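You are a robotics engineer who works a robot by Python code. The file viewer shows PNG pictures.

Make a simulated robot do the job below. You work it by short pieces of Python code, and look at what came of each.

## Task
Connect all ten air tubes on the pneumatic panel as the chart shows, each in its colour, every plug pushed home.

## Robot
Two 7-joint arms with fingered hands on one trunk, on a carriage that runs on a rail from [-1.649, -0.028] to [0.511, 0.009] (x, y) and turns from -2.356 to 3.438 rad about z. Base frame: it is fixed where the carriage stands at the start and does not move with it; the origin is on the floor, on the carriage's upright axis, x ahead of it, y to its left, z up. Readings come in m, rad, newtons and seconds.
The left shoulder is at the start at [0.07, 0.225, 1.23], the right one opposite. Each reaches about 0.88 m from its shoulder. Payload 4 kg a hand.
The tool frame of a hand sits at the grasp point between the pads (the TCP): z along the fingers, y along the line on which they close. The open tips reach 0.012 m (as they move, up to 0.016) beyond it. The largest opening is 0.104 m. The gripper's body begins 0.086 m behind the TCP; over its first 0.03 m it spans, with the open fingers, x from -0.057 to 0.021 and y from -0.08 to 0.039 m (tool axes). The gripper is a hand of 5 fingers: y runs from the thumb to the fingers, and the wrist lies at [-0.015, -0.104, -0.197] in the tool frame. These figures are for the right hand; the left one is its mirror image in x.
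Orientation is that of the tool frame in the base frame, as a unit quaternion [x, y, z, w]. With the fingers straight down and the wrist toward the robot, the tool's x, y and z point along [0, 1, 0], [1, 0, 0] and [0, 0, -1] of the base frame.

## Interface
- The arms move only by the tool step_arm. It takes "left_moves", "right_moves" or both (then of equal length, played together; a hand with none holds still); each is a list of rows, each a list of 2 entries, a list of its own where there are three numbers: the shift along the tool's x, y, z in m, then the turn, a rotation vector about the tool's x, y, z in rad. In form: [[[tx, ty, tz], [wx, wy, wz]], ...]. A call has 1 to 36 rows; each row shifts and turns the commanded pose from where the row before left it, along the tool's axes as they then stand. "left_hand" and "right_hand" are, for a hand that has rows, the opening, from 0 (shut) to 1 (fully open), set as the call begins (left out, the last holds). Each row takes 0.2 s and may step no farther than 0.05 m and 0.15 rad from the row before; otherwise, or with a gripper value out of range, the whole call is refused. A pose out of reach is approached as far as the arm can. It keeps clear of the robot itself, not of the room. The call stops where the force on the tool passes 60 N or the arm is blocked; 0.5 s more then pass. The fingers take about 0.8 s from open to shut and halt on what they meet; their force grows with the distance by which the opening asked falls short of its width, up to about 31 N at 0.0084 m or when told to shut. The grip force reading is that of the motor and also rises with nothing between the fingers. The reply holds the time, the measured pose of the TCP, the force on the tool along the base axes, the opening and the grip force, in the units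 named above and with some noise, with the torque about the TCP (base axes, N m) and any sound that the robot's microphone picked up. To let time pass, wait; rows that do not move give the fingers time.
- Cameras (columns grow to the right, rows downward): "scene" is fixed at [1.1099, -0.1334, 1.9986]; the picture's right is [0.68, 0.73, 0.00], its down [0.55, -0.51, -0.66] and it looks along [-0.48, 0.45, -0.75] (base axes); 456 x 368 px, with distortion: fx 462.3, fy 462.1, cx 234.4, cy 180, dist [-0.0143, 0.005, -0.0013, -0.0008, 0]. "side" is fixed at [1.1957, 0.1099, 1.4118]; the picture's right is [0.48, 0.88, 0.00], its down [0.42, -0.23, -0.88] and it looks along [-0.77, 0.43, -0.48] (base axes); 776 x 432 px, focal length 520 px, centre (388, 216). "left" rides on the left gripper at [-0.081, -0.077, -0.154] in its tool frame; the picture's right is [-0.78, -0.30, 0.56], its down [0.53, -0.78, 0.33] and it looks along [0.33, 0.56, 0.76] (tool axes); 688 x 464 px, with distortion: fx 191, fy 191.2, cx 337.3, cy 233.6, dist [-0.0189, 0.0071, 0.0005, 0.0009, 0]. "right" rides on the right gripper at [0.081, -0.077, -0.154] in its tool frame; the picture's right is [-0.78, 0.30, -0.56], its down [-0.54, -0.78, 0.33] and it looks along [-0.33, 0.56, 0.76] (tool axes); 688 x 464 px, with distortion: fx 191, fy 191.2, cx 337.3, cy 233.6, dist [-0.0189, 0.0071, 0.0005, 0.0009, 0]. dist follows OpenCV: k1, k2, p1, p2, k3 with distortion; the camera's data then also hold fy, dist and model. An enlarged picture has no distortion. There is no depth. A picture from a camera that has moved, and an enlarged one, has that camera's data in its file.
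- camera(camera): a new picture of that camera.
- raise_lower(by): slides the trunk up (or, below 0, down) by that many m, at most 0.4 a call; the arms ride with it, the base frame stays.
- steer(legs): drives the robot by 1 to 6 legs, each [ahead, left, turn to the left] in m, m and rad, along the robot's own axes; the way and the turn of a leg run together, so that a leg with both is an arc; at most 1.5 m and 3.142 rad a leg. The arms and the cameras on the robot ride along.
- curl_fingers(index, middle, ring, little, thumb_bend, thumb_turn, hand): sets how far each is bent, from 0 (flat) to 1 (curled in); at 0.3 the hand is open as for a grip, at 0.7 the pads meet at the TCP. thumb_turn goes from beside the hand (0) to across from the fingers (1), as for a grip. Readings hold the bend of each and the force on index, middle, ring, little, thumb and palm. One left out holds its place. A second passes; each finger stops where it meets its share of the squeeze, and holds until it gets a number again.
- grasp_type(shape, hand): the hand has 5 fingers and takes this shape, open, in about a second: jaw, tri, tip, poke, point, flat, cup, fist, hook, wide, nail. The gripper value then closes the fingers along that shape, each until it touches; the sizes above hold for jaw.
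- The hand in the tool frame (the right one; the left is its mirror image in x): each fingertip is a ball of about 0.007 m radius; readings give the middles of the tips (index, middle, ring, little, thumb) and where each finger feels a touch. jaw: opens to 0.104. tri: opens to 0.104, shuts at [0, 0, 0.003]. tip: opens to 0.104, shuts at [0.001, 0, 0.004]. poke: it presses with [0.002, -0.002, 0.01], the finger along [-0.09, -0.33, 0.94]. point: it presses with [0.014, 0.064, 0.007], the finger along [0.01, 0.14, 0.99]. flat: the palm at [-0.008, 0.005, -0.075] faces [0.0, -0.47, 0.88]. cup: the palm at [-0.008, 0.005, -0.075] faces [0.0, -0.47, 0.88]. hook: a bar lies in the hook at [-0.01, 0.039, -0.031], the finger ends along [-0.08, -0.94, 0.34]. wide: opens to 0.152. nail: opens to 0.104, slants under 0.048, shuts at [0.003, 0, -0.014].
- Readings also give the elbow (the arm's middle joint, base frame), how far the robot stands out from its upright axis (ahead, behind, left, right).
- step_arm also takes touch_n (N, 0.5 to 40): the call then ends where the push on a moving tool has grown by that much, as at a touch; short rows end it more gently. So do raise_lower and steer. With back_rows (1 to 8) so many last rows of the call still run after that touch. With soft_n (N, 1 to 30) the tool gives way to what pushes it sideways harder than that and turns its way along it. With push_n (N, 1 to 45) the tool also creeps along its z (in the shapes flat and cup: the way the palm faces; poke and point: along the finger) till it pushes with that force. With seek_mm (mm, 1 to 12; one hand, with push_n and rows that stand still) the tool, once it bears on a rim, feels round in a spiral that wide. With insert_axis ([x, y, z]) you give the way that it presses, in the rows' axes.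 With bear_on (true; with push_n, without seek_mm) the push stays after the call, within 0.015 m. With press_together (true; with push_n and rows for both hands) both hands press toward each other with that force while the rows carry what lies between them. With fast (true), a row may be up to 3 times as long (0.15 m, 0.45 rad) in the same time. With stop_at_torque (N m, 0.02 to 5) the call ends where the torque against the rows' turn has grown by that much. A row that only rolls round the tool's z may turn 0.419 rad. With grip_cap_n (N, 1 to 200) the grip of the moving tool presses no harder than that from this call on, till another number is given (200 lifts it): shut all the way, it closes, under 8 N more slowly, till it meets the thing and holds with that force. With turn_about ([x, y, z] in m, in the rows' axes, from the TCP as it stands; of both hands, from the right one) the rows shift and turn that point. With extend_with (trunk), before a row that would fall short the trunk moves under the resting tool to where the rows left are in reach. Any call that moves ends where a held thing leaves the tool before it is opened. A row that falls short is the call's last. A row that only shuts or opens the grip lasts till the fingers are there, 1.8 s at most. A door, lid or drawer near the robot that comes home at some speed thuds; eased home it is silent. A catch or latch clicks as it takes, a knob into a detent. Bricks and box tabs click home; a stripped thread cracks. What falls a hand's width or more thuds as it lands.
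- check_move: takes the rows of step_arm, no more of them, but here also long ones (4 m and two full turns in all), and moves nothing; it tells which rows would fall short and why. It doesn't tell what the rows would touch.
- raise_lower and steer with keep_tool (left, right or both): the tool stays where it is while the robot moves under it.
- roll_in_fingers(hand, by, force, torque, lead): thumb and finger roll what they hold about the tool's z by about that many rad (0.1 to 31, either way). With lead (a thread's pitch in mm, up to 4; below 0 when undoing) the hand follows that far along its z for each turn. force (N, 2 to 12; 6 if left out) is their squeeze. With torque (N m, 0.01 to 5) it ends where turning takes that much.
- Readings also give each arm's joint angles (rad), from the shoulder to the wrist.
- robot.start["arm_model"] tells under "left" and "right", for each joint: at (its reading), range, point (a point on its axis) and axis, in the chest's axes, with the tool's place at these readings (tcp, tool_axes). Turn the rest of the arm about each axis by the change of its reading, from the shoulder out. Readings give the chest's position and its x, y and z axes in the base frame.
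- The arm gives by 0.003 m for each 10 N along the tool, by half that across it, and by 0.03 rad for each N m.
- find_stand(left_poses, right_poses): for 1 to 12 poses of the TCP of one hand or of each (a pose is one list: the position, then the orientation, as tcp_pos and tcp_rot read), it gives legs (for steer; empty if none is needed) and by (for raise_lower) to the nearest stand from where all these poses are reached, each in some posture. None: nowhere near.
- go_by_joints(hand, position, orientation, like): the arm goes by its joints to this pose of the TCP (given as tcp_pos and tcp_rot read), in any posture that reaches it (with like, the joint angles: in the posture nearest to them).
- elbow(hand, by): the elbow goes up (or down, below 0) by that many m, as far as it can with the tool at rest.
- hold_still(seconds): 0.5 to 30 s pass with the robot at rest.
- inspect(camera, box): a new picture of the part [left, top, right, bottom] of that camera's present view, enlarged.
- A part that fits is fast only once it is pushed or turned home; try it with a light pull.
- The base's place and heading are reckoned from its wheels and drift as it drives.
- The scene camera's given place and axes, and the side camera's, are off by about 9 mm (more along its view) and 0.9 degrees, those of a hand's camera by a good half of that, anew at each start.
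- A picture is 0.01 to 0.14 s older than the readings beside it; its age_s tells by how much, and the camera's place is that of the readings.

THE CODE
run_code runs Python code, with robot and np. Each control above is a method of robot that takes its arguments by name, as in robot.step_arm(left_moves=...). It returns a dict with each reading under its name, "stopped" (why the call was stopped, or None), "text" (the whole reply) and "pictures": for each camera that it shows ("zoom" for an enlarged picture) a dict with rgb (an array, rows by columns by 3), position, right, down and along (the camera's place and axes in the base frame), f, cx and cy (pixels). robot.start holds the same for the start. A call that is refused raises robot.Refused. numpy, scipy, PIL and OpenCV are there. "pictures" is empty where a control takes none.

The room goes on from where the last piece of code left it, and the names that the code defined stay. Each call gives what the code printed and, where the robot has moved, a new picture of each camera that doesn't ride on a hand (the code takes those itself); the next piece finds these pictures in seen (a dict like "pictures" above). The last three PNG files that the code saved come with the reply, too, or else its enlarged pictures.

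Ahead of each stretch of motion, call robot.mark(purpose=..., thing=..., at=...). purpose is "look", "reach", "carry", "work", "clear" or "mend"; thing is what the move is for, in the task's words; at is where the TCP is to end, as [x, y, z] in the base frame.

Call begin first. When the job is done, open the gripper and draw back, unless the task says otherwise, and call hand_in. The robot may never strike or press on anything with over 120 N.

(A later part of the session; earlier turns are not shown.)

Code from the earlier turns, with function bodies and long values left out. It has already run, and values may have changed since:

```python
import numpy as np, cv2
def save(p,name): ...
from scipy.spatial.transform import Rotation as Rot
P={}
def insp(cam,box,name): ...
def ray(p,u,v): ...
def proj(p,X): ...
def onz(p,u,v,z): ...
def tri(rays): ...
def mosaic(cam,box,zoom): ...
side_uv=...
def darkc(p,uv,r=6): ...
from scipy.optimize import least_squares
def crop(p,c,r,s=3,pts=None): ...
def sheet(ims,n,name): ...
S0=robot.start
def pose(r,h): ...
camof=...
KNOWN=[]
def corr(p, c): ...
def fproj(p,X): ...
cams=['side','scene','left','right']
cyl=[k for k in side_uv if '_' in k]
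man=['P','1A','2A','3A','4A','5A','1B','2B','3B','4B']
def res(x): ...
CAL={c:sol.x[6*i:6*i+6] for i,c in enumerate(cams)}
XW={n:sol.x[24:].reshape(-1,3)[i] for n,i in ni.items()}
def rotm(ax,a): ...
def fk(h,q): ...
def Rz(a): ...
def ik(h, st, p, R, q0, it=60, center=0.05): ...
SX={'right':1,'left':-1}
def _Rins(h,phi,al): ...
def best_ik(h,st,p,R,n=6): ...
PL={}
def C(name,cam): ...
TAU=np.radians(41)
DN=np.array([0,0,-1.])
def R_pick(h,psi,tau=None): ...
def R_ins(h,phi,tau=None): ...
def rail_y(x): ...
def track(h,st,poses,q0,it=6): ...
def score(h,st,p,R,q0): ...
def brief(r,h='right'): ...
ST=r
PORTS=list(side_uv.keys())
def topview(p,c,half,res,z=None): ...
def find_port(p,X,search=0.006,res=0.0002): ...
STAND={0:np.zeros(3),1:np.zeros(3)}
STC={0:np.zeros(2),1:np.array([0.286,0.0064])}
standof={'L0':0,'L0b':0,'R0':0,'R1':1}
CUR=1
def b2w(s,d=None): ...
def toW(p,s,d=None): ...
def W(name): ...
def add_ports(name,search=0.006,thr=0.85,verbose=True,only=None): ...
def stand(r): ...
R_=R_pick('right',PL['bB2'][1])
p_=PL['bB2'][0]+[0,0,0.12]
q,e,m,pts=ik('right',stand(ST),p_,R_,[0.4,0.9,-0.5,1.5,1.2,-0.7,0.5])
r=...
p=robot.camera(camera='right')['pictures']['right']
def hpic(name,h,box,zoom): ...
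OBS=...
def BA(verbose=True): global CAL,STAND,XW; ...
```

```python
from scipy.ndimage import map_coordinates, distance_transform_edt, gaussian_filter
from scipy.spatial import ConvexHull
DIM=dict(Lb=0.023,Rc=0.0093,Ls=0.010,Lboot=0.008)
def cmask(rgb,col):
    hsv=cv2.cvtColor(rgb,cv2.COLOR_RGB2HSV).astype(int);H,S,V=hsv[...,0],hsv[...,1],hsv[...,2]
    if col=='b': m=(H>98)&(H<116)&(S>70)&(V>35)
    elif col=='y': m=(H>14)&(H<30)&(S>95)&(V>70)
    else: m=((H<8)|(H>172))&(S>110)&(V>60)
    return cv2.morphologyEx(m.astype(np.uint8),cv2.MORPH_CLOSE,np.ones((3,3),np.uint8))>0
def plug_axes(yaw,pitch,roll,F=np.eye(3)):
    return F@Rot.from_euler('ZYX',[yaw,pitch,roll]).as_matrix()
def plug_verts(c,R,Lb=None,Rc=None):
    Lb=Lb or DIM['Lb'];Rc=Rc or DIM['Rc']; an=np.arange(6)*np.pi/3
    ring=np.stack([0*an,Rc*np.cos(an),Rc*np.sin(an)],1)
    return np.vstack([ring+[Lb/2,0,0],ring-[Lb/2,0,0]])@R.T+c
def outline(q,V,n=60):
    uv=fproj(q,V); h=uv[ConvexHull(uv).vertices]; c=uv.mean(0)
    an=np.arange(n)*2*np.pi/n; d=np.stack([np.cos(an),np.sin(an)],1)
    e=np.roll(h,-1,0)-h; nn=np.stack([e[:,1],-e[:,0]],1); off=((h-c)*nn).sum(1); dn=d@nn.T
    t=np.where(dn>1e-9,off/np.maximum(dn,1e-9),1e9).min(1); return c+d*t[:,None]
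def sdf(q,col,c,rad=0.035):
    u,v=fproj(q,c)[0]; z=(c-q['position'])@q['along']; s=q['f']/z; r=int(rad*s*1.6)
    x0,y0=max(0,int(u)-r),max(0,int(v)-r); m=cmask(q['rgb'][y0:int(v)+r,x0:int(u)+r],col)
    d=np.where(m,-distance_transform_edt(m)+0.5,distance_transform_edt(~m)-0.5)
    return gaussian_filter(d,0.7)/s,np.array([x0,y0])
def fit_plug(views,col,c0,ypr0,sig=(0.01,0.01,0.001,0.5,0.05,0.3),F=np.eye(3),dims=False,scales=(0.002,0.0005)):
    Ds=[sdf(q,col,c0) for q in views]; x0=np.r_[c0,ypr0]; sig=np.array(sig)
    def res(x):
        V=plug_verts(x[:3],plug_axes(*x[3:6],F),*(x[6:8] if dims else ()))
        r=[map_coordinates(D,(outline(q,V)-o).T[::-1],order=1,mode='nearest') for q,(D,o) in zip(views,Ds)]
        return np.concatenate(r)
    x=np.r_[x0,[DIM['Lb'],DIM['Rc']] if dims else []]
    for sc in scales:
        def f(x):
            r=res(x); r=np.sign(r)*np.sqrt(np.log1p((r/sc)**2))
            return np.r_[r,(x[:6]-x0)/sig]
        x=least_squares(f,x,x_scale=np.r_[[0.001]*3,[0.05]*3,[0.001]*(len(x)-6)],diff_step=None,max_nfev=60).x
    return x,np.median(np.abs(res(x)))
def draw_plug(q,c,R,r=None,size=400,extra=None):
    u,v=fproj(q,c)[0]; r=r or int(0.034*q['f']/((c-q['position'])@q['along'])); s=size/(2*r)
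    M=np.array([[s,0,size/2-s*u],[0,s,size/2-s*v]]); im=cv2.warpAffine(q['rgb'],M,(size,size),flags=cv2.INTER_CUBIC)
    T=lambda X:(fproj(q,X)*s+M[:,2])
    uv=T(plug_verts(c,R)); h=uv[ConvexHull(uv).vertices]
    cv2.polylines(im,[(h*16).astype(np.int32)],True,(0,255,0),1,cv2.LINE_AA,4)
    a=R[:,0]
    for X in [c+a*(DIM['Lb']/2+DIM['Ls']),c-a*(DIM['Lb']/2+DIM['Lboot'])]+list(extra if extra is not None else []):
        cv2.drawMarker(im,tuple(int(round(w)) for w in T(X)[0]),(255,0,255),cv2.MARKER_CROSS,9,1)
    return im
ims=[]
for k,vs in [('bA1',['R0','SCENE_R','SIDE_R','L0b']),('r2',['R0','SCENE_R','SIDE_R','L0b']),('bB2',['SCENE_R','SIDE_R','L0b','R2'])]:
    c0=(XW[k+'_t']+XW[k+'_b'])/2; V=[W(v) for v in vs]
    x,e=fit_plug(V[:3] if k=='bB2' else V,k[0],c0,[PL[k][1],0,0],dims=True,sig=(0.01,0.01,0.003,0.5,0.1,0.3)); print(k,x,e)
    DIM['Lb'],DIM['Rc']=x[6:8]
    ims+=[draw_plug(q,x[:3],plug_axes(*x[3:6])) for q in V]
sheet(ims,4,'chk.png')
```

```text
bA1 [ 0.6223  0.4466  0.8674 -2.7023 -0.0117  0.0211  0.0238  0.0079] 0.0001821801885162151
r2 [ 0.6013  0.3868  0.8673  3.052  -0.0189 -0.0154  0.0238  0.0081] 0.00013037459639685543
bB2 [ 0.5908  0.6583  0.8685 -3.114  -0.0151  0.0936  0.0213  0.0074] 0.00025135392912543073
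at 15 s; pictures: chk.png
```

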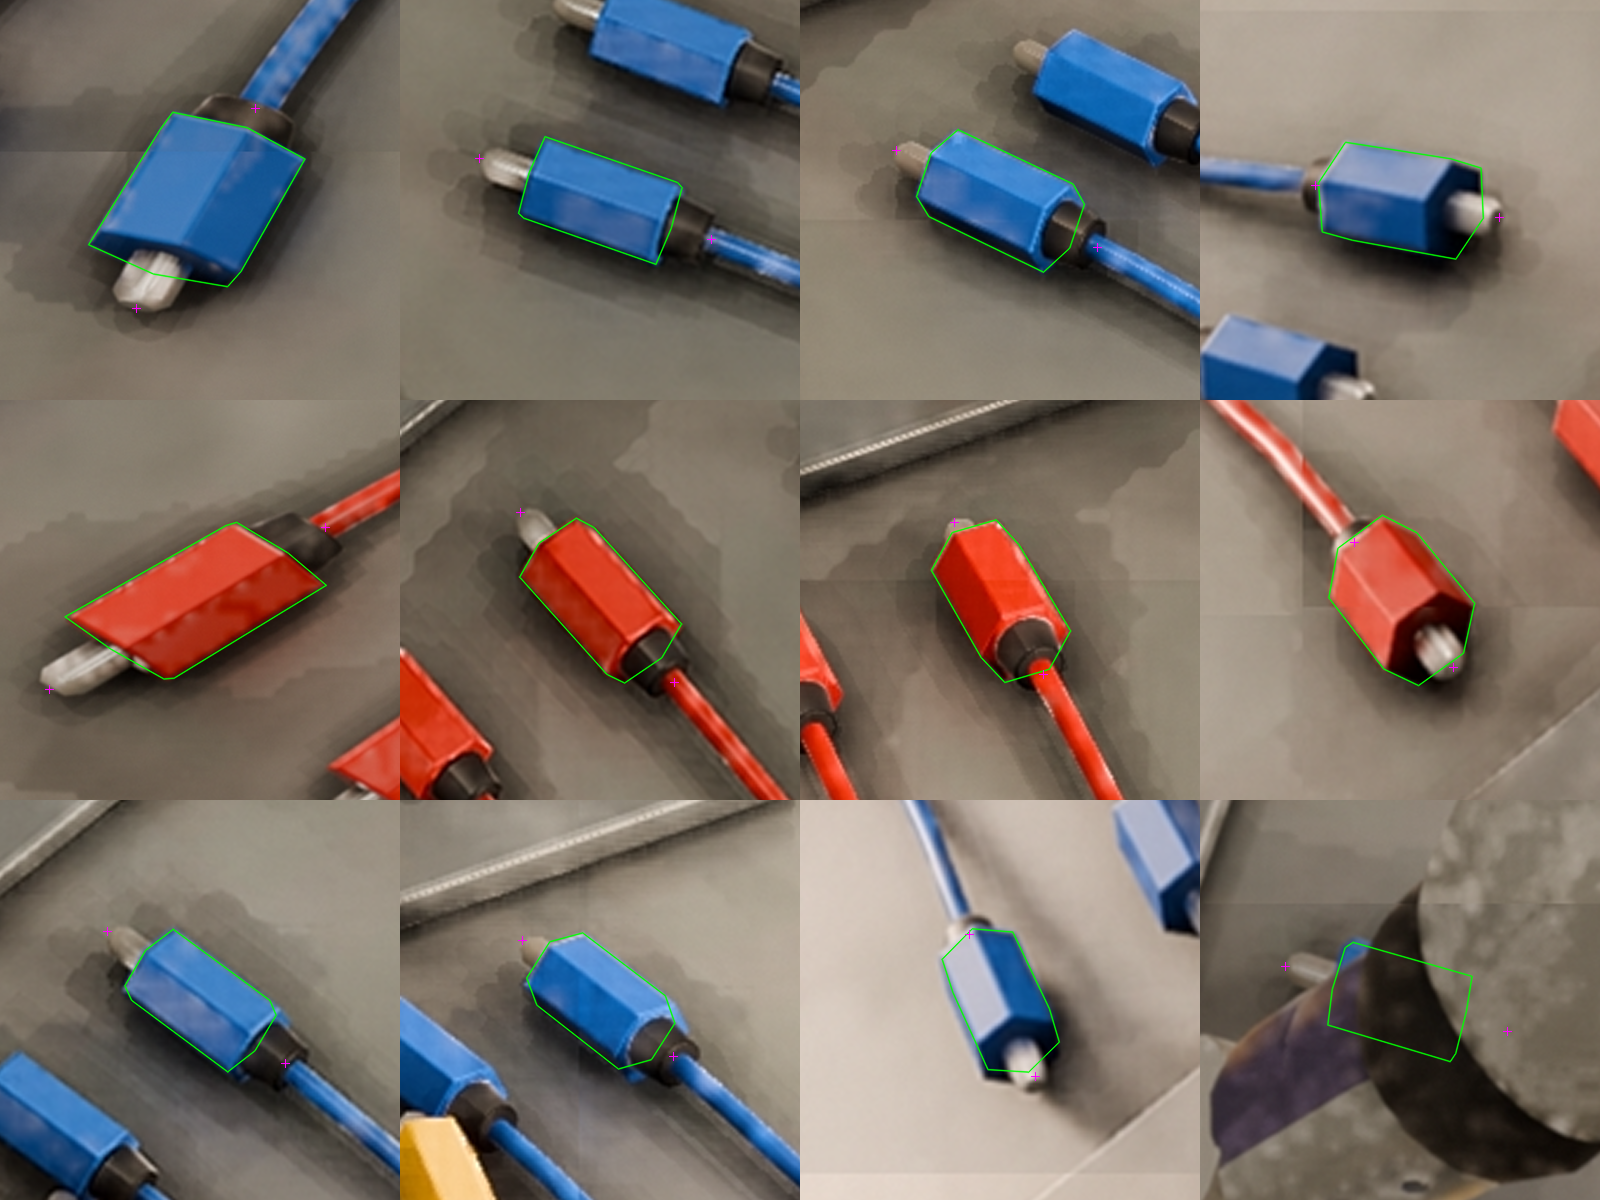

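```python
DIM.update(Lb=0.024,Rc=0.0081,Ls=0.010,Lboot=0.008)
LAST=r
def cur(h): return pose(LAST,h)
def curW(h):
    p,R=cur(h);Rw,t=b2w(CUR); return Rw@p+t,Rw@R
def w2b(p,R):
    Rw,t=b2w(CUR); return Rw.T@(p-t),Rw.T@R
def rows_from(p0,R0,poses):
    rows=[]
    for p,R in poses:
        rows.append([[float(x) for x in R0.T@(p-p0)],[float(x) for x in Rot.from_matrix(R0.T@R).as_rotvec()]]); p0,R0=p,R
    return rows
from scipy.interpolate import PchipInterpolator
def path(p0,R0,way,vmax=0.04,wmax=0.13,ease=True):
    ps=[p0]+[w[0] for w in way];Rs=[R0]+[w[1] for w in way]
    rv=[Rot.from_matrix(Rs[i].T@Rs[i+1]).as_rotvec() for i in range(len(way))]
    d=[max(np.linalg.norm(ps[i+1]-ps[i])/vmax,np.linalg.norm(rv[i])/wmax,1e-3) for i in range(len(way))]
    s=np.r_[0,np.cumsum(d)]; f=PchipInterpolator(s,np.array(ps))
    def at(u):
        i=min(np.searchsorted(s,u,side='right')-1,len(way)-1); return f(u),Rs[i]@Rot.from_rotvec(rv[i]*(u-s[i])/d[i]).as_matrix()
    n=int(np.ceil(s[-1]))
    while True:
        w=np.ones(n+(2 if ease and n>1 else 0))
        if len(w)>=3: w[0]=0.4;w[-1]=0.3
        if len(w)>=6: w[1]=0.8;w[-2]=0.7
        poses=[at(u) for u in np.cumsum(w)/w.sum()*s[-1]]
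        rows=rows_from(p0,R0,poses)
        if max(np.linalg.norm(x[0]) for x in rows)<=min(0.049,vmax*1.2) and max(np.linalg.norm(x[1]) for x in rows)<=0.148: return poses,rows
        n+=1
LOG=[]
def step(h,rows,opening=None,**kw):
    global LAST
    a={h+'_moves':rows}
    if opening is not None: a[h+'_hand']=float(opening)
    LAST=robot.step_arm(**a,**kw); LOG.append(LAST); brief(LAST,h); return LAST
def move(h,way,opening=None,vmax=0.04,wmax=0.13,check=True,dry=False,ease=True,**kw):
    p0,R0=curW(h); poses,rows=path(p0,R0,way,vmax,wmax,ease)
    if check or dry:
        c=robot.check_move(**{h+'_moves':rows[:36]}); print(len(rows),'rows; check:',c['text'][:400])
        if dry: return poses
        if 'short' in c['text'] and 'no row' not in c['text'].lower(): raise RuntimeError('falls short')
    return step(h,rows,opening,**kw)
def mark(purpose,thing,at): robot.mark(purpose=purpose,thing=thing,at=[float(x) for x in at])
PIN=np.array([0,0,0.003]); ZT=0.860
x,e=fit_plug([W('SCENE_R'),W('SIDE_R')],'b',np.r_[0.5915,0.659,0.8673],[PL['bB2'][1],0,0],sig=(0.01,0.01,0.0003,0.5,0.02,0.1)); print(x,e)
plug=x
R_=R_pick('right',x[3]); p_=x[:3]-R_@PIN+[0,0,0.025]
move('right',[(p_,R_)],dry=True);
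```

```text
[ 0.5917  0.6592  0.8672 -3.1474  0.003  -0.0689] 0.0002074038955176476
5 rows; check: every row is in reach
right fingertips at the last pose, as now bent (base frame): [[0.593, 0.715, 0.894], [0.632, 0.654, 0.924], [0.649, 0.65, 0.92], [0.662, 0.649, 0.917], [0.593, 0.597, 0.893]]
at 15 s; pictures: scene, side
```

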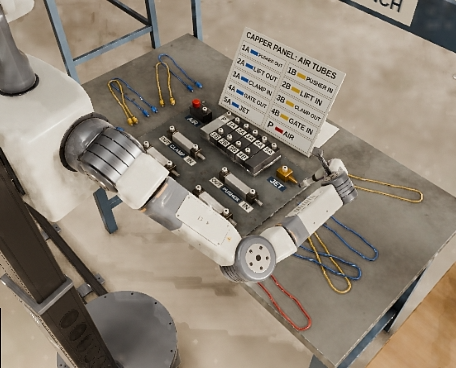

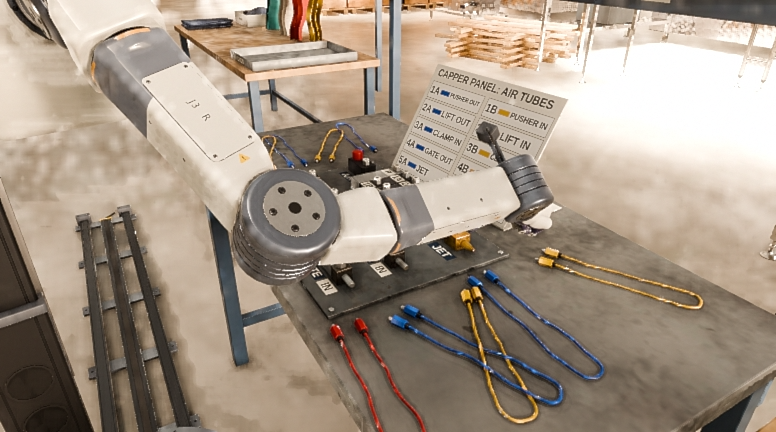

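```python
def move(h,way,opening=None,vmax=0.04,wmax=0.13,check=True,dry=False,ease=True,**kw):
    p0,R0=curW(h); poses,rows=path(p0,R0,way,vmax,wmax,ease)
    if check or dry:
        c=robot.check_move(**{h+'_moves':rows[:36]})
        ok='every row is in reach' in c['text']
        if dry or not ok: print(len(rows),'rows; check:',c['text'][:600])
        if dry: return ok
        if not ok: raise RuntimeError('falls short')
    return step(h,rows,opening,**kw)
r=move('right',[(p_,R_)],opening=0.26,vmax=0.03)
print(r['right_fingertips'])
hpic('R3','right',[290,215,404,292+20],6)
P['SD']=mosaic('side',[440,220,569,292],6); camof['SD']='side'
def tipsW(h,r=None):
    p,R=curW(h); return np.array(LAST[h+'_fingertips'])@R.T+p
T=tipsW('right')[[0,4]]
sheet([draw_plug(W(n),plug[:3],plug_axes(*plug[3:6]),r=r_,size=750,extra=T) for n,r_ in(('R3',300),('SD',200))],2,'chk.png')
```

```text
t 16.7 stopped None | pos [0.5945, 0.6585, 0.8939] F [-1.0, 0.5, 0.0] T [0.01, -0.01, 0.01] open 0.0265 grip 0.0
   q [0.297, 0.723, -0.175, 1.021, 1.641, -0.813, -0.264] elbow [0.6993, 0.2431, 1.1172] chest [0.2878, 0.0044, 1.3598] base [0.286, 0.0064, 1.753]
    ["right joints allow a turn about the tool's z of: [2.094, -0.524]"]
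[[0.0008, 0.0133, 0.0024], [-0.0085, -0.0041, -0.0485], [-0.0249, -0.0064, -0.0555], [-0.0365, -0.0084, -0.0634], [0.0005, -0.0154, 0.0006]]
at 17 s; pictures: scene, side, chk.png
```

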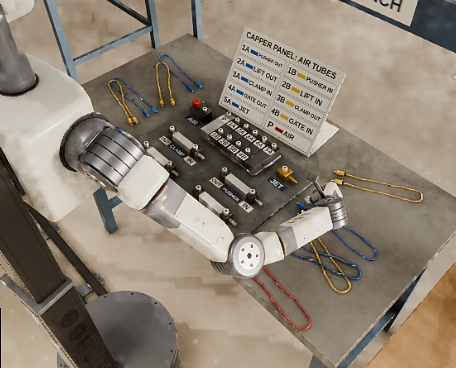

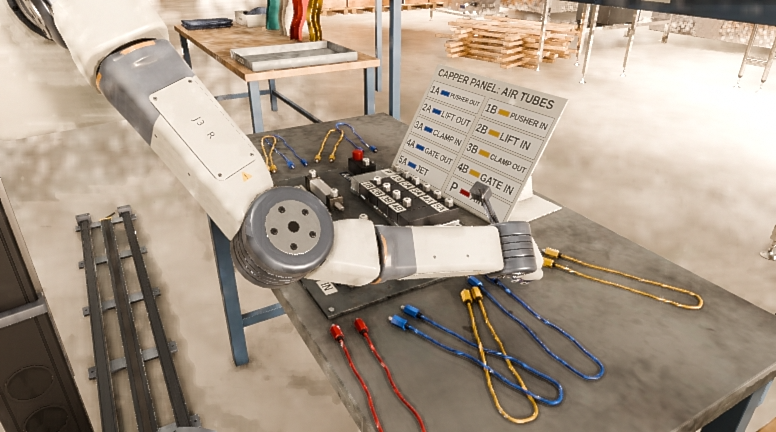

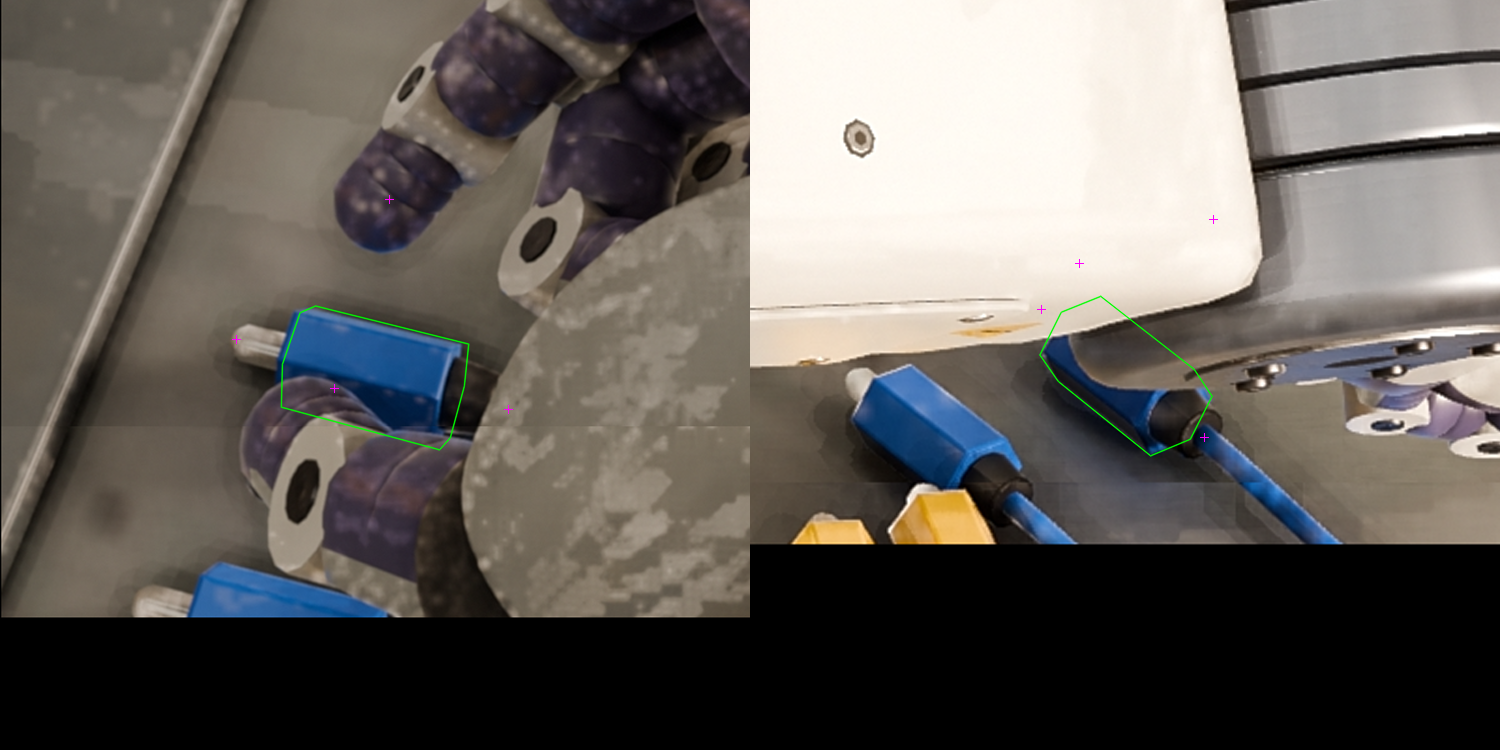

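```python
c=robot.camera(camera='right'); print(c.keys()); print(c['text']); print(LAST['text'])
```

```text
dict_keys(['stopped', 'text', 'taken', 'pictures'])
taken
t: 16.7
left_tcp_pos: [-0.3328, 0.0905, 1.2411]
left_tcp_rot: [-0.089, 0.996, 0.0, 0.0]
left_wrist_force: [-0.7, -0.2, -0.2]
left_wrist_torque: [0.01, -0.03, -0.01]
left_opening: 0.1037
left_finger_force: 0.0
left_shape: jaw
left_bend: [0.3, 0.3, 0.3, 0.3, 0.3, 0.97]
left_finger forces: [0.0, 0.0, 0.1, 0.1, 0.0, 0.1]
left_fingertips: [[-0.0062, 0.058, 0.0031], [0.0103, 0.0592, 0.0047], [0.0273, 0.0601, 0.0003], [0.043, 0.0577, -0.0187], [0.0001, -0.0588, 0.0022]]
left_joint angles: [-0.892, 0.792, 1.728, 1.986, 1.623, -1.745, -0.361]
left_elbow: [-0.1636, -0.1839, 1.219]
right_tcp_pos: [0.5945, 0.6585, 0.8939]
right_tcp_rot: [0.003, 0.937, -0.001, -0.35]
right_wrist_force: [-1.0, 0.5, 0.0]
right_wrist_torque: [0.01, -0.01, 0.01]
right_opening: 0.0265
right_finger_force: 0.0
right_shape: tip
right_bend: [0.67, 0.94, 0.96, 0.97, 0.6, 1.0]
right_finger forces: [0.1, 0.1, 0.0, 0.0, 0.0, 0.0]
right_fingertips: [[0.0008, 0.0133, 0.0024], [-0.0085, -0.0041, -0.0485], [-0.0249, -0.0064, -0.0555], [-0.0365, -0.0084, -0.0634], [0.0005, -0.0154, 0.0006]]
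right_joint angles: [0.297, 0.723, -0.175, 1.021, 1.641, -0.813, -0.264]
right_elbow: [0.6993, 0.2431, 1.1172]
right joints allow a turn about the tool's z of: [2.094, -0.524]
trunk travel left (down, up): [-0.855, 0.085]
robot x, y, heading: [0.286, 0.0064, 1.753]
stands out: [0.629, 0.228, 2.151, 0.598]
chest position: [0.2878, 0.0044, 1.3598]
chest axes: [[-0.1766, 0.9843, -0.0002], [-0.9843, -0.1766, 0.0], [0.0, 0.0002, 1.0]]
at 17 s; pictures: none, as the robot has not moved
```

```python
PIN=np.array([0.0005,-0.001,0.002])
p_=plug[:3]+[-0.0005,0,-0.0015]-R_@PIN
r=move('right',[(p_,R_)],opening=0.30,vmax=0.007,touch_n=3)
print(r['right_fingertips'],r['right_bend'],r['right_finger forces']); print(tipsW('right'))
hpic('R3','right',[280,215,394,292+10],6)
T=tipsW('right')[[0,4]]
sheet([draw_plug(W('R3'),plug[:3],plug_axes(*plug[3:6]),r=250,size=750,extra=T)],1,'chk.png')
```

```text
t 18.6 stopped stopped in row 6 (right hand): the force on the tool changed by as much as was asked; the commanded pose now lies on the row's line, as far along as the tool got | pos [0.5937, 0.6572, 0.8721] F [-1.4, 1.1, 0.4] T [0.02, 0.01, 0.01] open 0.0275 grip 0.0
   q [0.314, 0.679, -0.162, 0.939, 1.656, -0.808, -0.349] elbow [0.688, 0.2517, 1.1132] chest [0.2878, 0.0042, 1.3598] base [0.286, 0.0064, 1.753]
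    ['right_touch: [-, -, -, -, [-0.0053, -0.0264, 0.012]]', "right joints allow a turn about the tool's z of: [2.094, -0.524]", "stopped in row 6 (right hand): the force on the tool changed by as much as was asked; the commanded pose now lies on the row's line, as far along as the tool got"]
[[0.0003, 0.0223, 0.0038], [-0.0092, -0.0047, -0.047], [-0.0248, -0.007, -0.0545], [-0.0371, -0.0079, -0.0622], [-0.0002, -0.0238, 0.0028]] [0.58, 0.93, 0.95, 0.96, 0.59, 1.0] [0.0, 0.0, 0.0, 0.1, 0.6, 0.0]
[[0.59   0.6822 0.8695]
 [0.6304 0.6549 0.9016]
 [0.6471 0.6526 0.897 ]
 [0.6614 0.6516 0.8947]
 [0.5909 0.6361 0.8698]]
at 19 s; pictures: scene, side, chk.png
```

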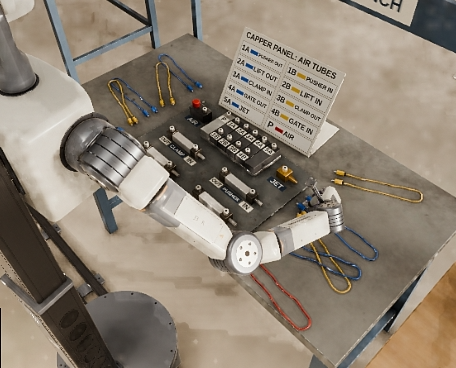

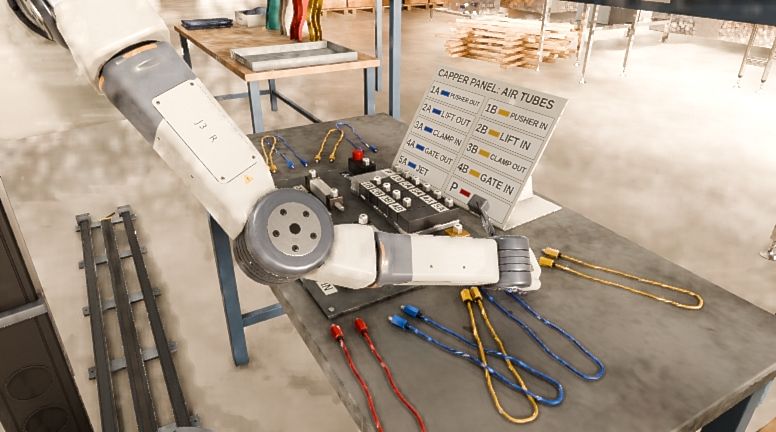

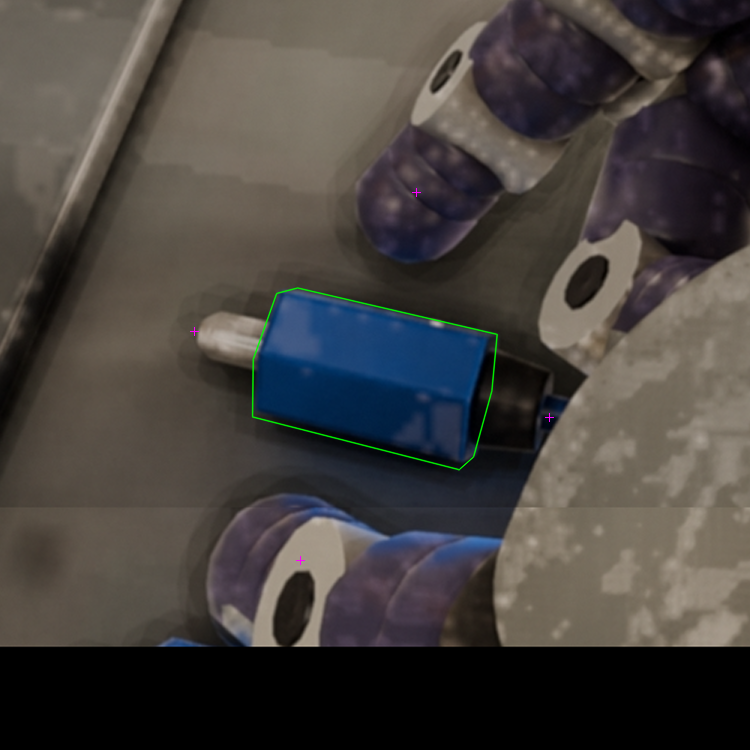

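```python
def R_pick(h,psi,tau=None,roll=np.radians(5)):
    tau=TAU if tau is None else tau
    a=np.array([np.cos(psi),np.sin(psi),0])
    z=np.sin(tau)*a+np.cos(tau)*DN; x=SX[h]*(np.cos(tau)*a-np.sin(tau)*DN)
    R=np.stack([x,np.cross(z,x),z],1)
    Rr=rotm(a,roll)@R
    return Rr if Rr[2,1]<=0 else rotm(a,-roll)@R
p0,R0=curW('right'); pin0=p0+R0@PIN
Rn=R_pick('right',plug[3]); 
poses=[(pin0+[0,0.0004,-0.001]-Rn@PIN,Rn),(pin0+[0,0.0004,-0.002]-Rn@PIN,Rn),(pin0+[0,0.0004,-0.0028]-Rn@PIN,Rn)]
rows=rows_from(p0,R0,poses)+[[[0,0,0],[0,0,0]]]*3
r=step('right',rows,opening=0,grip_cap_n=16)
print(r['right_fingertips'],r['right_bend'],r['right_finger forces']); print(tipsW('right')[[0,4]])
hpic('R3','right',[280,230,394,307],6)
T=tipsW('right')[[0,4]]
sheet([draw_plug(W('R3'),plug[:3],plug_axes(*plug[3:6]),r=230,size=750,extra=T)],1,'chk.png')
```

```text
t 20.4 stopped None | pos [0.594, 0.6575, 0.8735] F [0.5, 0.7, 5.6] T [0.04, 0.03, 0.01] open 0.007 grip 16.2
   q [0.368, 0.691, -0.215, 0.901, 1.613, -0.853, -0.258] elbow [0.6882, 0.265, 1.118] chest [0.29, 0.0039, 1.359] base [0.286, 0.0064, 1.753]
    ['right_touch: [[-0.0005, 0.0067, 0.0058], -, -, -, [-0.0004, -0.008, 0.0042]]', "right joints allow a turn about the tool's z of: [1.745, -0.524]"]
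[[0.0009, 0.0095, 0.0042], [-0.0093, -0.003, -0.0537], [-0.0249, -0.0069, -0.0626], [-0.0353, -0.0074, -0.0663], [-0.0006, -0.0122, 0.0024]] [0.68, 0.97, 0.99, 1.0, 0.66, 1.0] [15.1, 0.0, 0.1, 0.0, 15.3, 0.0]
[[0.5896 0.6695 0.8702]
 [0.5917 0.6478 0.8723]]
at 20 s; pictures: scene, side, chk.png
```

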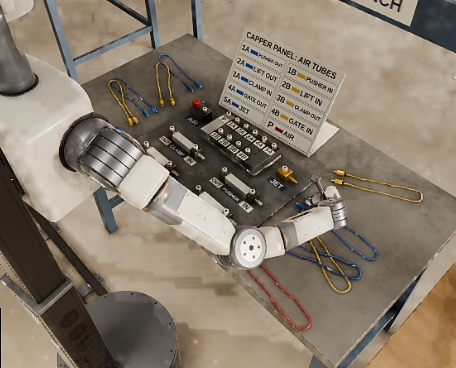

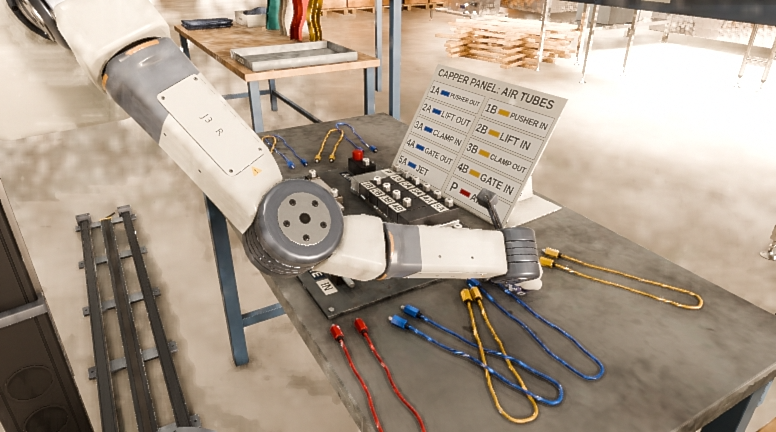

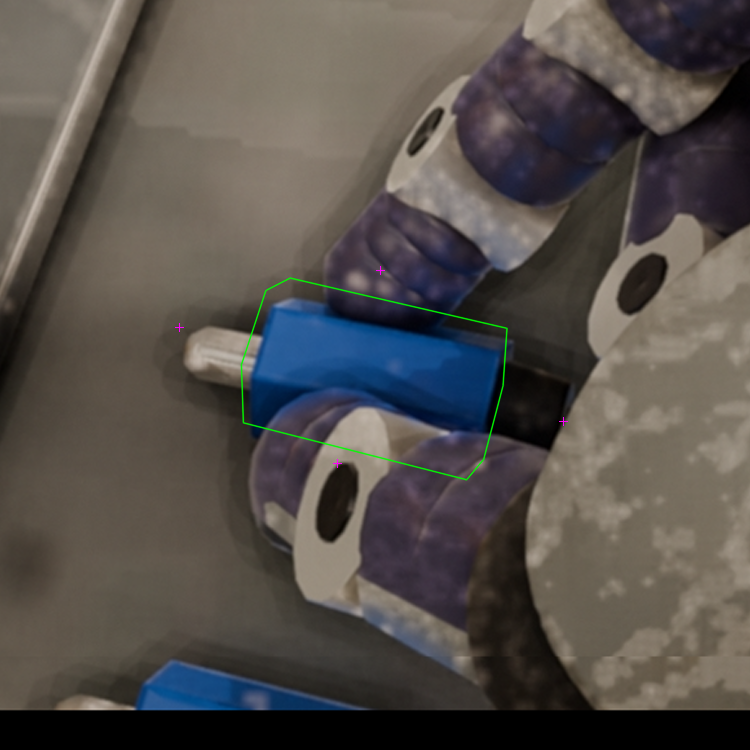

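```python
mark('carry','blue tube, plug to 5A',XW['5A']+[0,0,0.03])
p0,R0=curW('right')
poses=[(p0+[0,0,z],R0) for z in (0.004,0.012,0.028,0.048,0.064,0.07)]
r=step('right',rows_from(p0,R0,poses))
print(r['right_fingertips'],r['right_bend'],r['right_finger forces'])
def toolcam(h,name):
    # camera in the tool frame of hand h (picture taken at the present pose)
    q=corr(P[name],CAL[h]); p,R=cur(h); q=dict(q); q['position']=R.T@(q['position']-p)
    for k in('right','down','along'): q[k]=R.T@q[k]
    return q
hpic('R3','right',[280,230,394,307],6); q=toolcam('right','R3'); print(q['position'],q['along'])
Fp=R_pick('right',0.0).T   # tool <- plug frame at the pick
print(Fp)
x,e=fit_plug([q],'b',np.array([-0.001,-0.001,0.005]),[0,0,0],sig=(0.003,0.001,0.003,0.2,0.2,0.5),F=Fp); print(x,e)
sheet([draw_plug(q,x[:3],plug_axes(*x[3:6],Fp),r=200,size=750,extra=np.array(r['right_fingertips'])[[0,4]])],1,'chk.png')
```

```text
t 23.0 stopped stopped in row 6 (right hand): the held thing left the tool; the commanded pose is now the measured one | pos [0.5937, 0.6573, 0.9386] F [-0.3, -0.5, -0.3] T [0.0, 0.04, -0.03] open 0.0 grip 9.0
   q [0.316, 0.808, -0.209, 1.147, 1.559, -0.881, -0.014] elbow [0.721, 0.2466, 1.1377] chest [0.2904, 0.0047, 1.3584] base [0.286, 0.0064, 1.753]
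    ["right joints allow a turn about the tool's z of: [2.094, -0.873]", 'stopped in row 6 (right hand): the held thing left the tool; the commanded pose is now the measured one']
[[0.0011, 0.0051, 0.0049], [-0.0084, -0.0034, -0.0463], [-0.0255, -0.0067, -0.0551], [-0.0353, -0.0092, -0.0615], [0.0004, -0.007, 0.003]] [0.67, 0.93, 0.95, 0.96, 0.7, 1.0] [0.0, 0.0, 0.0, 0.0, 0.0, 0.0]
[ 0.0812 -0.0766 -0.1559] [-0.3249  0.5562  0.7649]
[[ 0.7547 -0.0572  0.6536]
 [ 0.     -0.9962 -0.0872]
 [ 0.6561  0.0658 -0.7518]]
[-0.0133 -0.005   0.0147 -0.0925 -0.1982  0.2429] 0.007366245685790928
at 23 s; pictures: scene, side, chk.png
```

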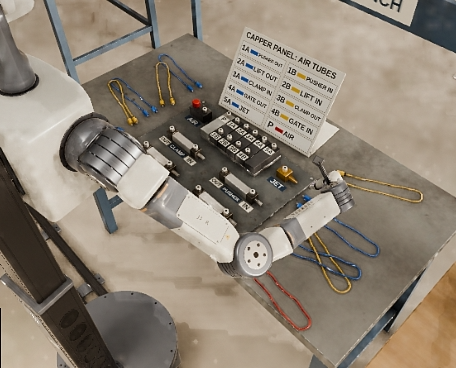

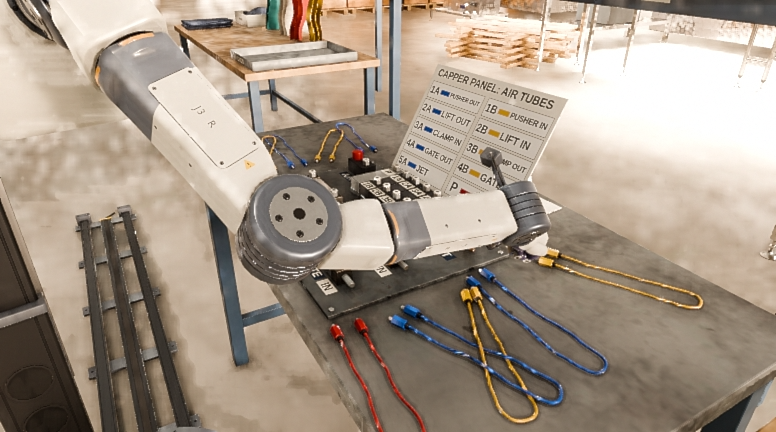

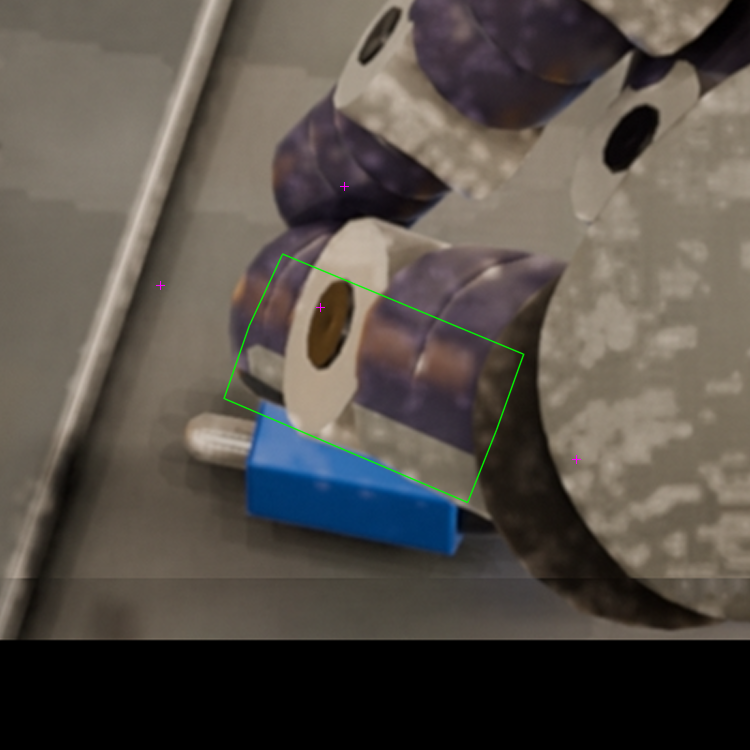

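```python
def fpic(name,cam,X,zoom=6,n=1):
    b=corr(S0['pictures'][cam],CAL[cam]); u,v=proj(b,X)[0]; H,Wd=b['rgb'].shape[:2]; w,h=Wd/zoom,H/zoom
    x0=float(np.clip(u-w/2,0,Wd-w)); y0=float(np.clip(v-h/2,0,H-h))
    P[name]=robot.inspect(camera=cam,box=[x0,y0,x0+w,y0+h])['pictures']['zoom']; camof[name]=cam; standof.pop(name,None); return W(name)
def hzoom(name,h,X,zoom=6,tool=False):
    # one enlarged hand picture centred on X (world, or tool frame)
    p,R=curW(h); Xt=X if tool else R.T@(X-p)
    s=SX[h]; b=dict(position=np.array([0.081*s,-0.077,-0.154]),right=np.array([-0.775,0.2976*s,-0.5575*s]),down=np.array([-0.537*s,-0.7752,0.3328]),along=np.array([-0.3332*s,0.5573,0.7605]),f=191.,fy=191.2,cx=337.3,cy=233.6,dist=S0['pictures'][h]['dist'])
    u,v=proj(b,Xt)[0]; w,hh=688/zoom,464/zoom
    x0=float(np.clip(u-w/2,0,688-w)); y0=float(np.clip(v-hh/2,0,464-hh))
    P[name]=robot.inspect(camera=h,box=[x0,y0,x0+w,y0+hh])['pictures']['zoom']; camof[name]=h; standof[name]=CUR; return W(name)
q1=fpic('SD','side',plug[:3]); q2=hzoom('R3','right',plug[:3])
x,e=fit_plug([q1],'b',plug[:3]+[-0.003,-0.003,0],[plug[3],0,0],sig=(0.01,0.01,0.0002,0.5,0.02,0.05),scales=(0.006,0.002,0.0005)); print(x,e)
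x,e=fit_plug([q1,q2],'b',x[:3],x[3:6],sig=(0.01,0.01,0.0005,0.5,0.02,0.05)); print(x,e)
sheet([draw_plug(q,x[:3],plug_axes(*x[3:6]),size=500) for q in (q1,q2)],2,'chk.png')
```

```text
[ 0.5831  0.6572  0.8672 -3.1727 -0.0004 -0.1926] 0.00039942993406613886
[ 0.5838  0.6575  0.8672 -3.1068 -0.0172 -0.2654] 0.00047193370858654036
at 23 s; pictures: chk.png
```

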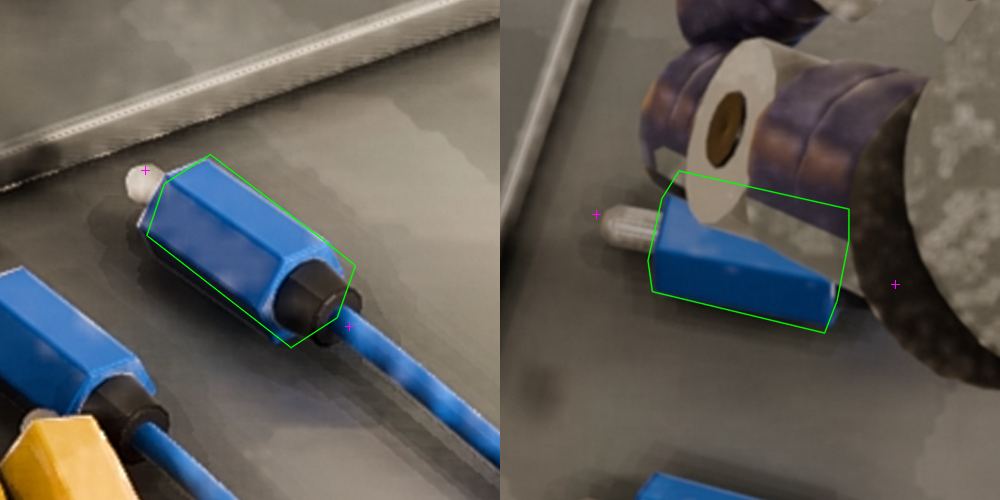

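```python
def occl(q,c,R,pts):
    # outline points hidden by the boot or the stem
    a=R[:,0]; an=np.arange(12)*np.pi/6; ring=np.outer(np.cos(an),R[:,1])+np.outer(np.sin(an),R[:,2]); hid=np.zeros(len(pts),bool)
    toward=(q['position']-c)@a
    sg,L,rad=(1,DIM['Ls'],0.0036) if toward>0 else (-1,DIM['Lboot']+0.001,0.0058)
    V=np.vstack([c+sg*a*DIM['Lb']/2+ring*rad,c+sg*a*(DIM['Lb']/2+L)+ring*rad]); uv=fproj(q,V); E=ConvexHull(uv).equations
    return (pts@E[:,:2].T+E[:,2]).max(1)<0
def fit_plug(views,col,c0,ypr0,sig=(0.01,0.01,0.001,0.5,0.05,0.3),F=np.eye(3),scales=(0.004,0.0015,0.0005,0.0003),starts=((0,0),),hide=None):
    Ds=[sdf(q,col,c0) for q in views]; x0=np.r_[c0,ypr0].astype(float); sig=np.array(sig); best=None
    S=np.r_[[0.001]*3,[0.06]*3]
    def res(x):
        V=plug_verts(x[:3],plug_axes(*x[3:6],F))
        return np.concatenate([map_coordinates(D,(outline(q,V)-o).T[::-1],order=1,mode='nearest') for q,(D,o) in zip(views,Ds)])
    for dy,dr in starts:
        x=x0+np.r_[0,0,0,dy,0,dr]
        for sc in scales:
            R=plug_axes(*x[3:6],F); V=plug_verts(x[:3],R); w=[]
            for q in views:
                o=outline(q,V); hd=occl(q,x[:3],R,o)
                if hide is not None: hd|=hide(q,o)
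                w.append(~hd)
            w=np.concatenate(w); xs=x.copy()
            def f(d):
                x=xs+(d-1)*S; r=res(x)[w]; r=np.sign(r)*np.sqrt(np.log1p((r/sc)**2))
                return np.r_[r,(x-x0)/sig]
            so=least_squares(f,np.ones(6),diff_step=0.03,max_nfev=25); x=xs+(so.x-1)*S
        e=np.mean(np.minimum(np.abs(res(x)[w]),0.001))
        if best is None or e<best[1]: best=(x,e)
    return best
x,e=fit_plug([q1,q2],'b',x[:3],[plug[3],0,0],sig=(0.01,0.01,0.0005,0.5,0.02,0.05),starts=((0,0),(0.15,0),(-0.15,0))); print(x,e)
sheet([draw_plug(q,x[:3],plug_axes(*x[3:6]),size=500) for q in (q1,q2)],2,'chk.png')
```

```text
[ 0.5839  0.6577  0.8671 -3.0896 -0.0353 -0.2655] 0.0004679507284257139
at 23 s; pictures: chk.png
```

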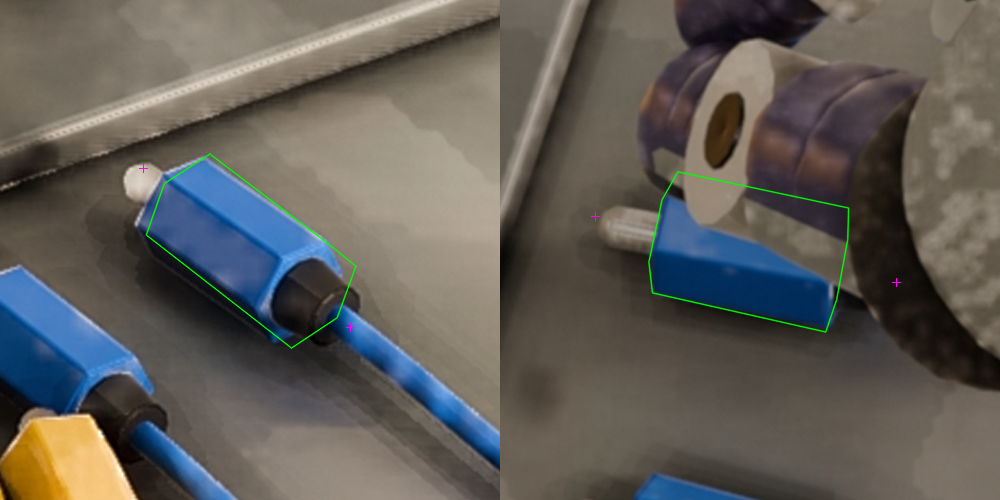

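```python
plug=x.copy(); plug[3]=-3.07
mark('mend','blue tube, plug for 5A (grip again)',plug[:3])
R_=R_pick('right',plug[3]); PIN=np.array([0.0003,-0.001,0.0033])
r=move('right',[(plug[:3]+[0,0,0.013]-R_@PIN,R_)],opening=0.28,vmax=0.015)
print(r['right_fingertips'][0],r['right_fingertips'][4])
q2=hzoom('R3','right',plug[:3])
x,e=fit_plug([q2],'b',np.r_[plug[:2],0.8672],[plug[3],0,0],sig=(0.01,0.01,0.00005,0.5,0.005,0.02),starts=((0,0),(0.15,0),(-0.15,0))); print(x,e)
sheet([draw_plug(q2,x[:3],plug_axes(*x[3:6]),size=600,r=220,extra=tipsW('right')[[0,4]])],1,'chk.png')
```

```text
t 24.6 stopped None | pos [0.5877, 0.6562, 0.8822] F [-0.5, -0.2, 0.3] T [-0.02, -0.01, 0.01] open 0.0293 grip 0.1
   q [0.403, 0.691, -0.215, 0.885, 1.614, -0.935, -0.304] elbow [0.6864, 0.2721, 1.1256] chest [0.2904, 0.0048, 1.3584] base [0.286, 0.0064, 1.753]
    ["right joints allow a turn about the tool's z of: [1.92, -0.349]"]
[0.0004, 0.0212, 0.0035] [0.0001, -0.0232, 0.0022]
[ 0.5842  0.6557  0.8672 -3.0575  0.0001  0.04  ] 0.00012172645412599692
at 25 s; pictures: scene, side, chk.png
```

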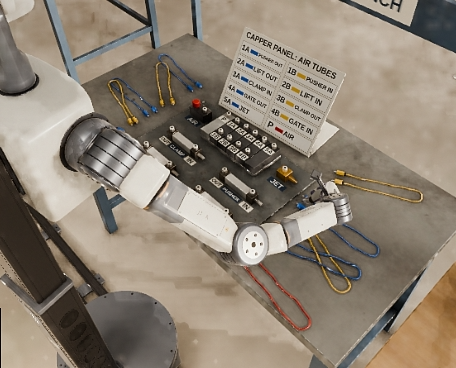

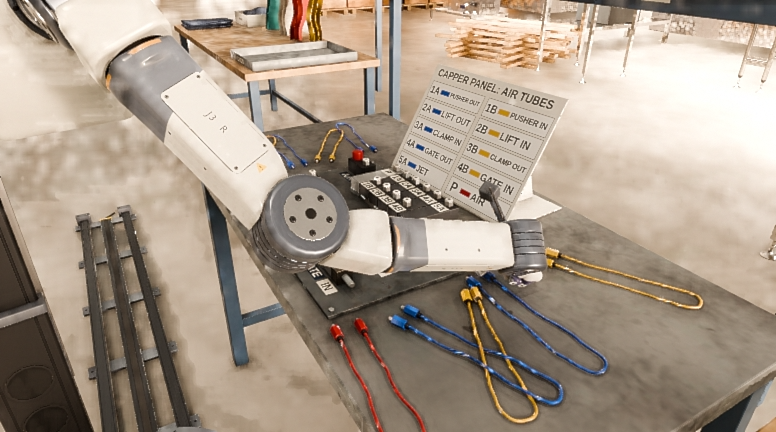

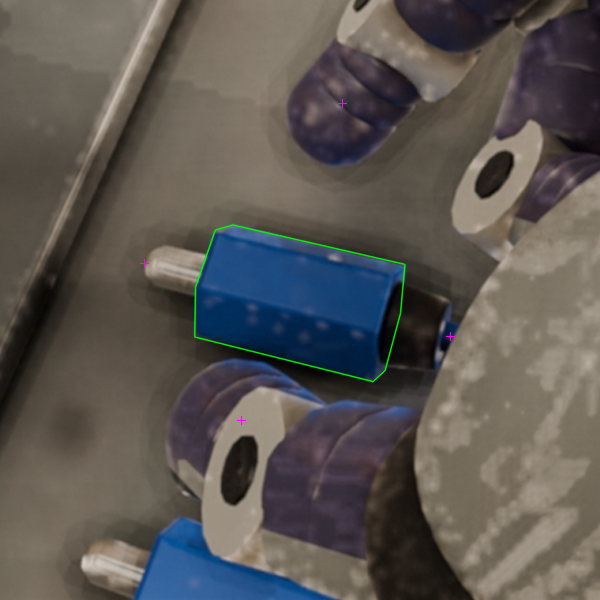

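```python
DIM['Ls']=0.0096
plug=x.copy(); R_=R_pick('right',plug[3])
r=move('right',[(plug[:3]+[0,0.001,-0.005]-R_@PIN,R_)],opening=0.235,vmax=0.005,touch_n=7,ease=False)
def fing(h):
    r=LAST; print('   tips',r[h+'_fingertips'][0],r[h+'_fingertips'][4],'ff',r[h+'_finger forces'],'tipsW',tipsW(h)[[0,4]].round(4).tolist())
fing('right')
q2=hzoom('R3','right',plug[:3])
x,e=fit_plug([q2],'b',np.r_[plug[:2],0.8672],[plug[3],0,0],sig=(0.01,0.01,0.00005,0.5,0.005,0.02)); print(x,e)
sheet([draw_plug(q2,x[:3],plug_axes(*x[3:6]),size=600,r=220,extra=tipsW('right')[[0,4]])],1,'chk.png')
```

```text
t 26.2 stopped stopped in row 5 (right hand): the force on the tool changed by as much as was asked; the commanded pose now lies on the row's line, as far along as the tool got | pos [0.5863, 0.6571, 0.8725] F [0.2, -1.1, 1.8] T [-0.01, 0.02, 0.0] open 0.025 grip 0.0
   q [0.422, 0.668, -0.211, 0.833, 1.616, -0.939, -0.358] elbow [0.678, 0.2773, 1.1187] chest [0.2903, 0.0042, 1.3584] base [0.2861, 0.0064, 1.753]
    ['right_touch: [[-0.0048, 0.0184, 0.0104], -, -, -, -]', "right joints allow a turn about the tool's z of: [1.745, -0.349]", "stopped in row 5 (right hand): the force on the tool changed by as much as was asked; the commanded pose now lies on the row's line, as far along as the tool got"]
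   tips [-0.0001, 0.0194, 0.0035] [0.0, -0.0197, 0.0027] ff [2.0, 0.0, 0.0, 0.1, 0.0, 0.1] tipsW [[0.5815, 0.6786, 0.8683], [0.585, 0.6399, 0.872]]
[ 0.5829  0.6567  0.8672 -3.0595  0.0003  0.0266] 0.00014196238244368738
at 26 s; pictures: scene, side, chk.png
```

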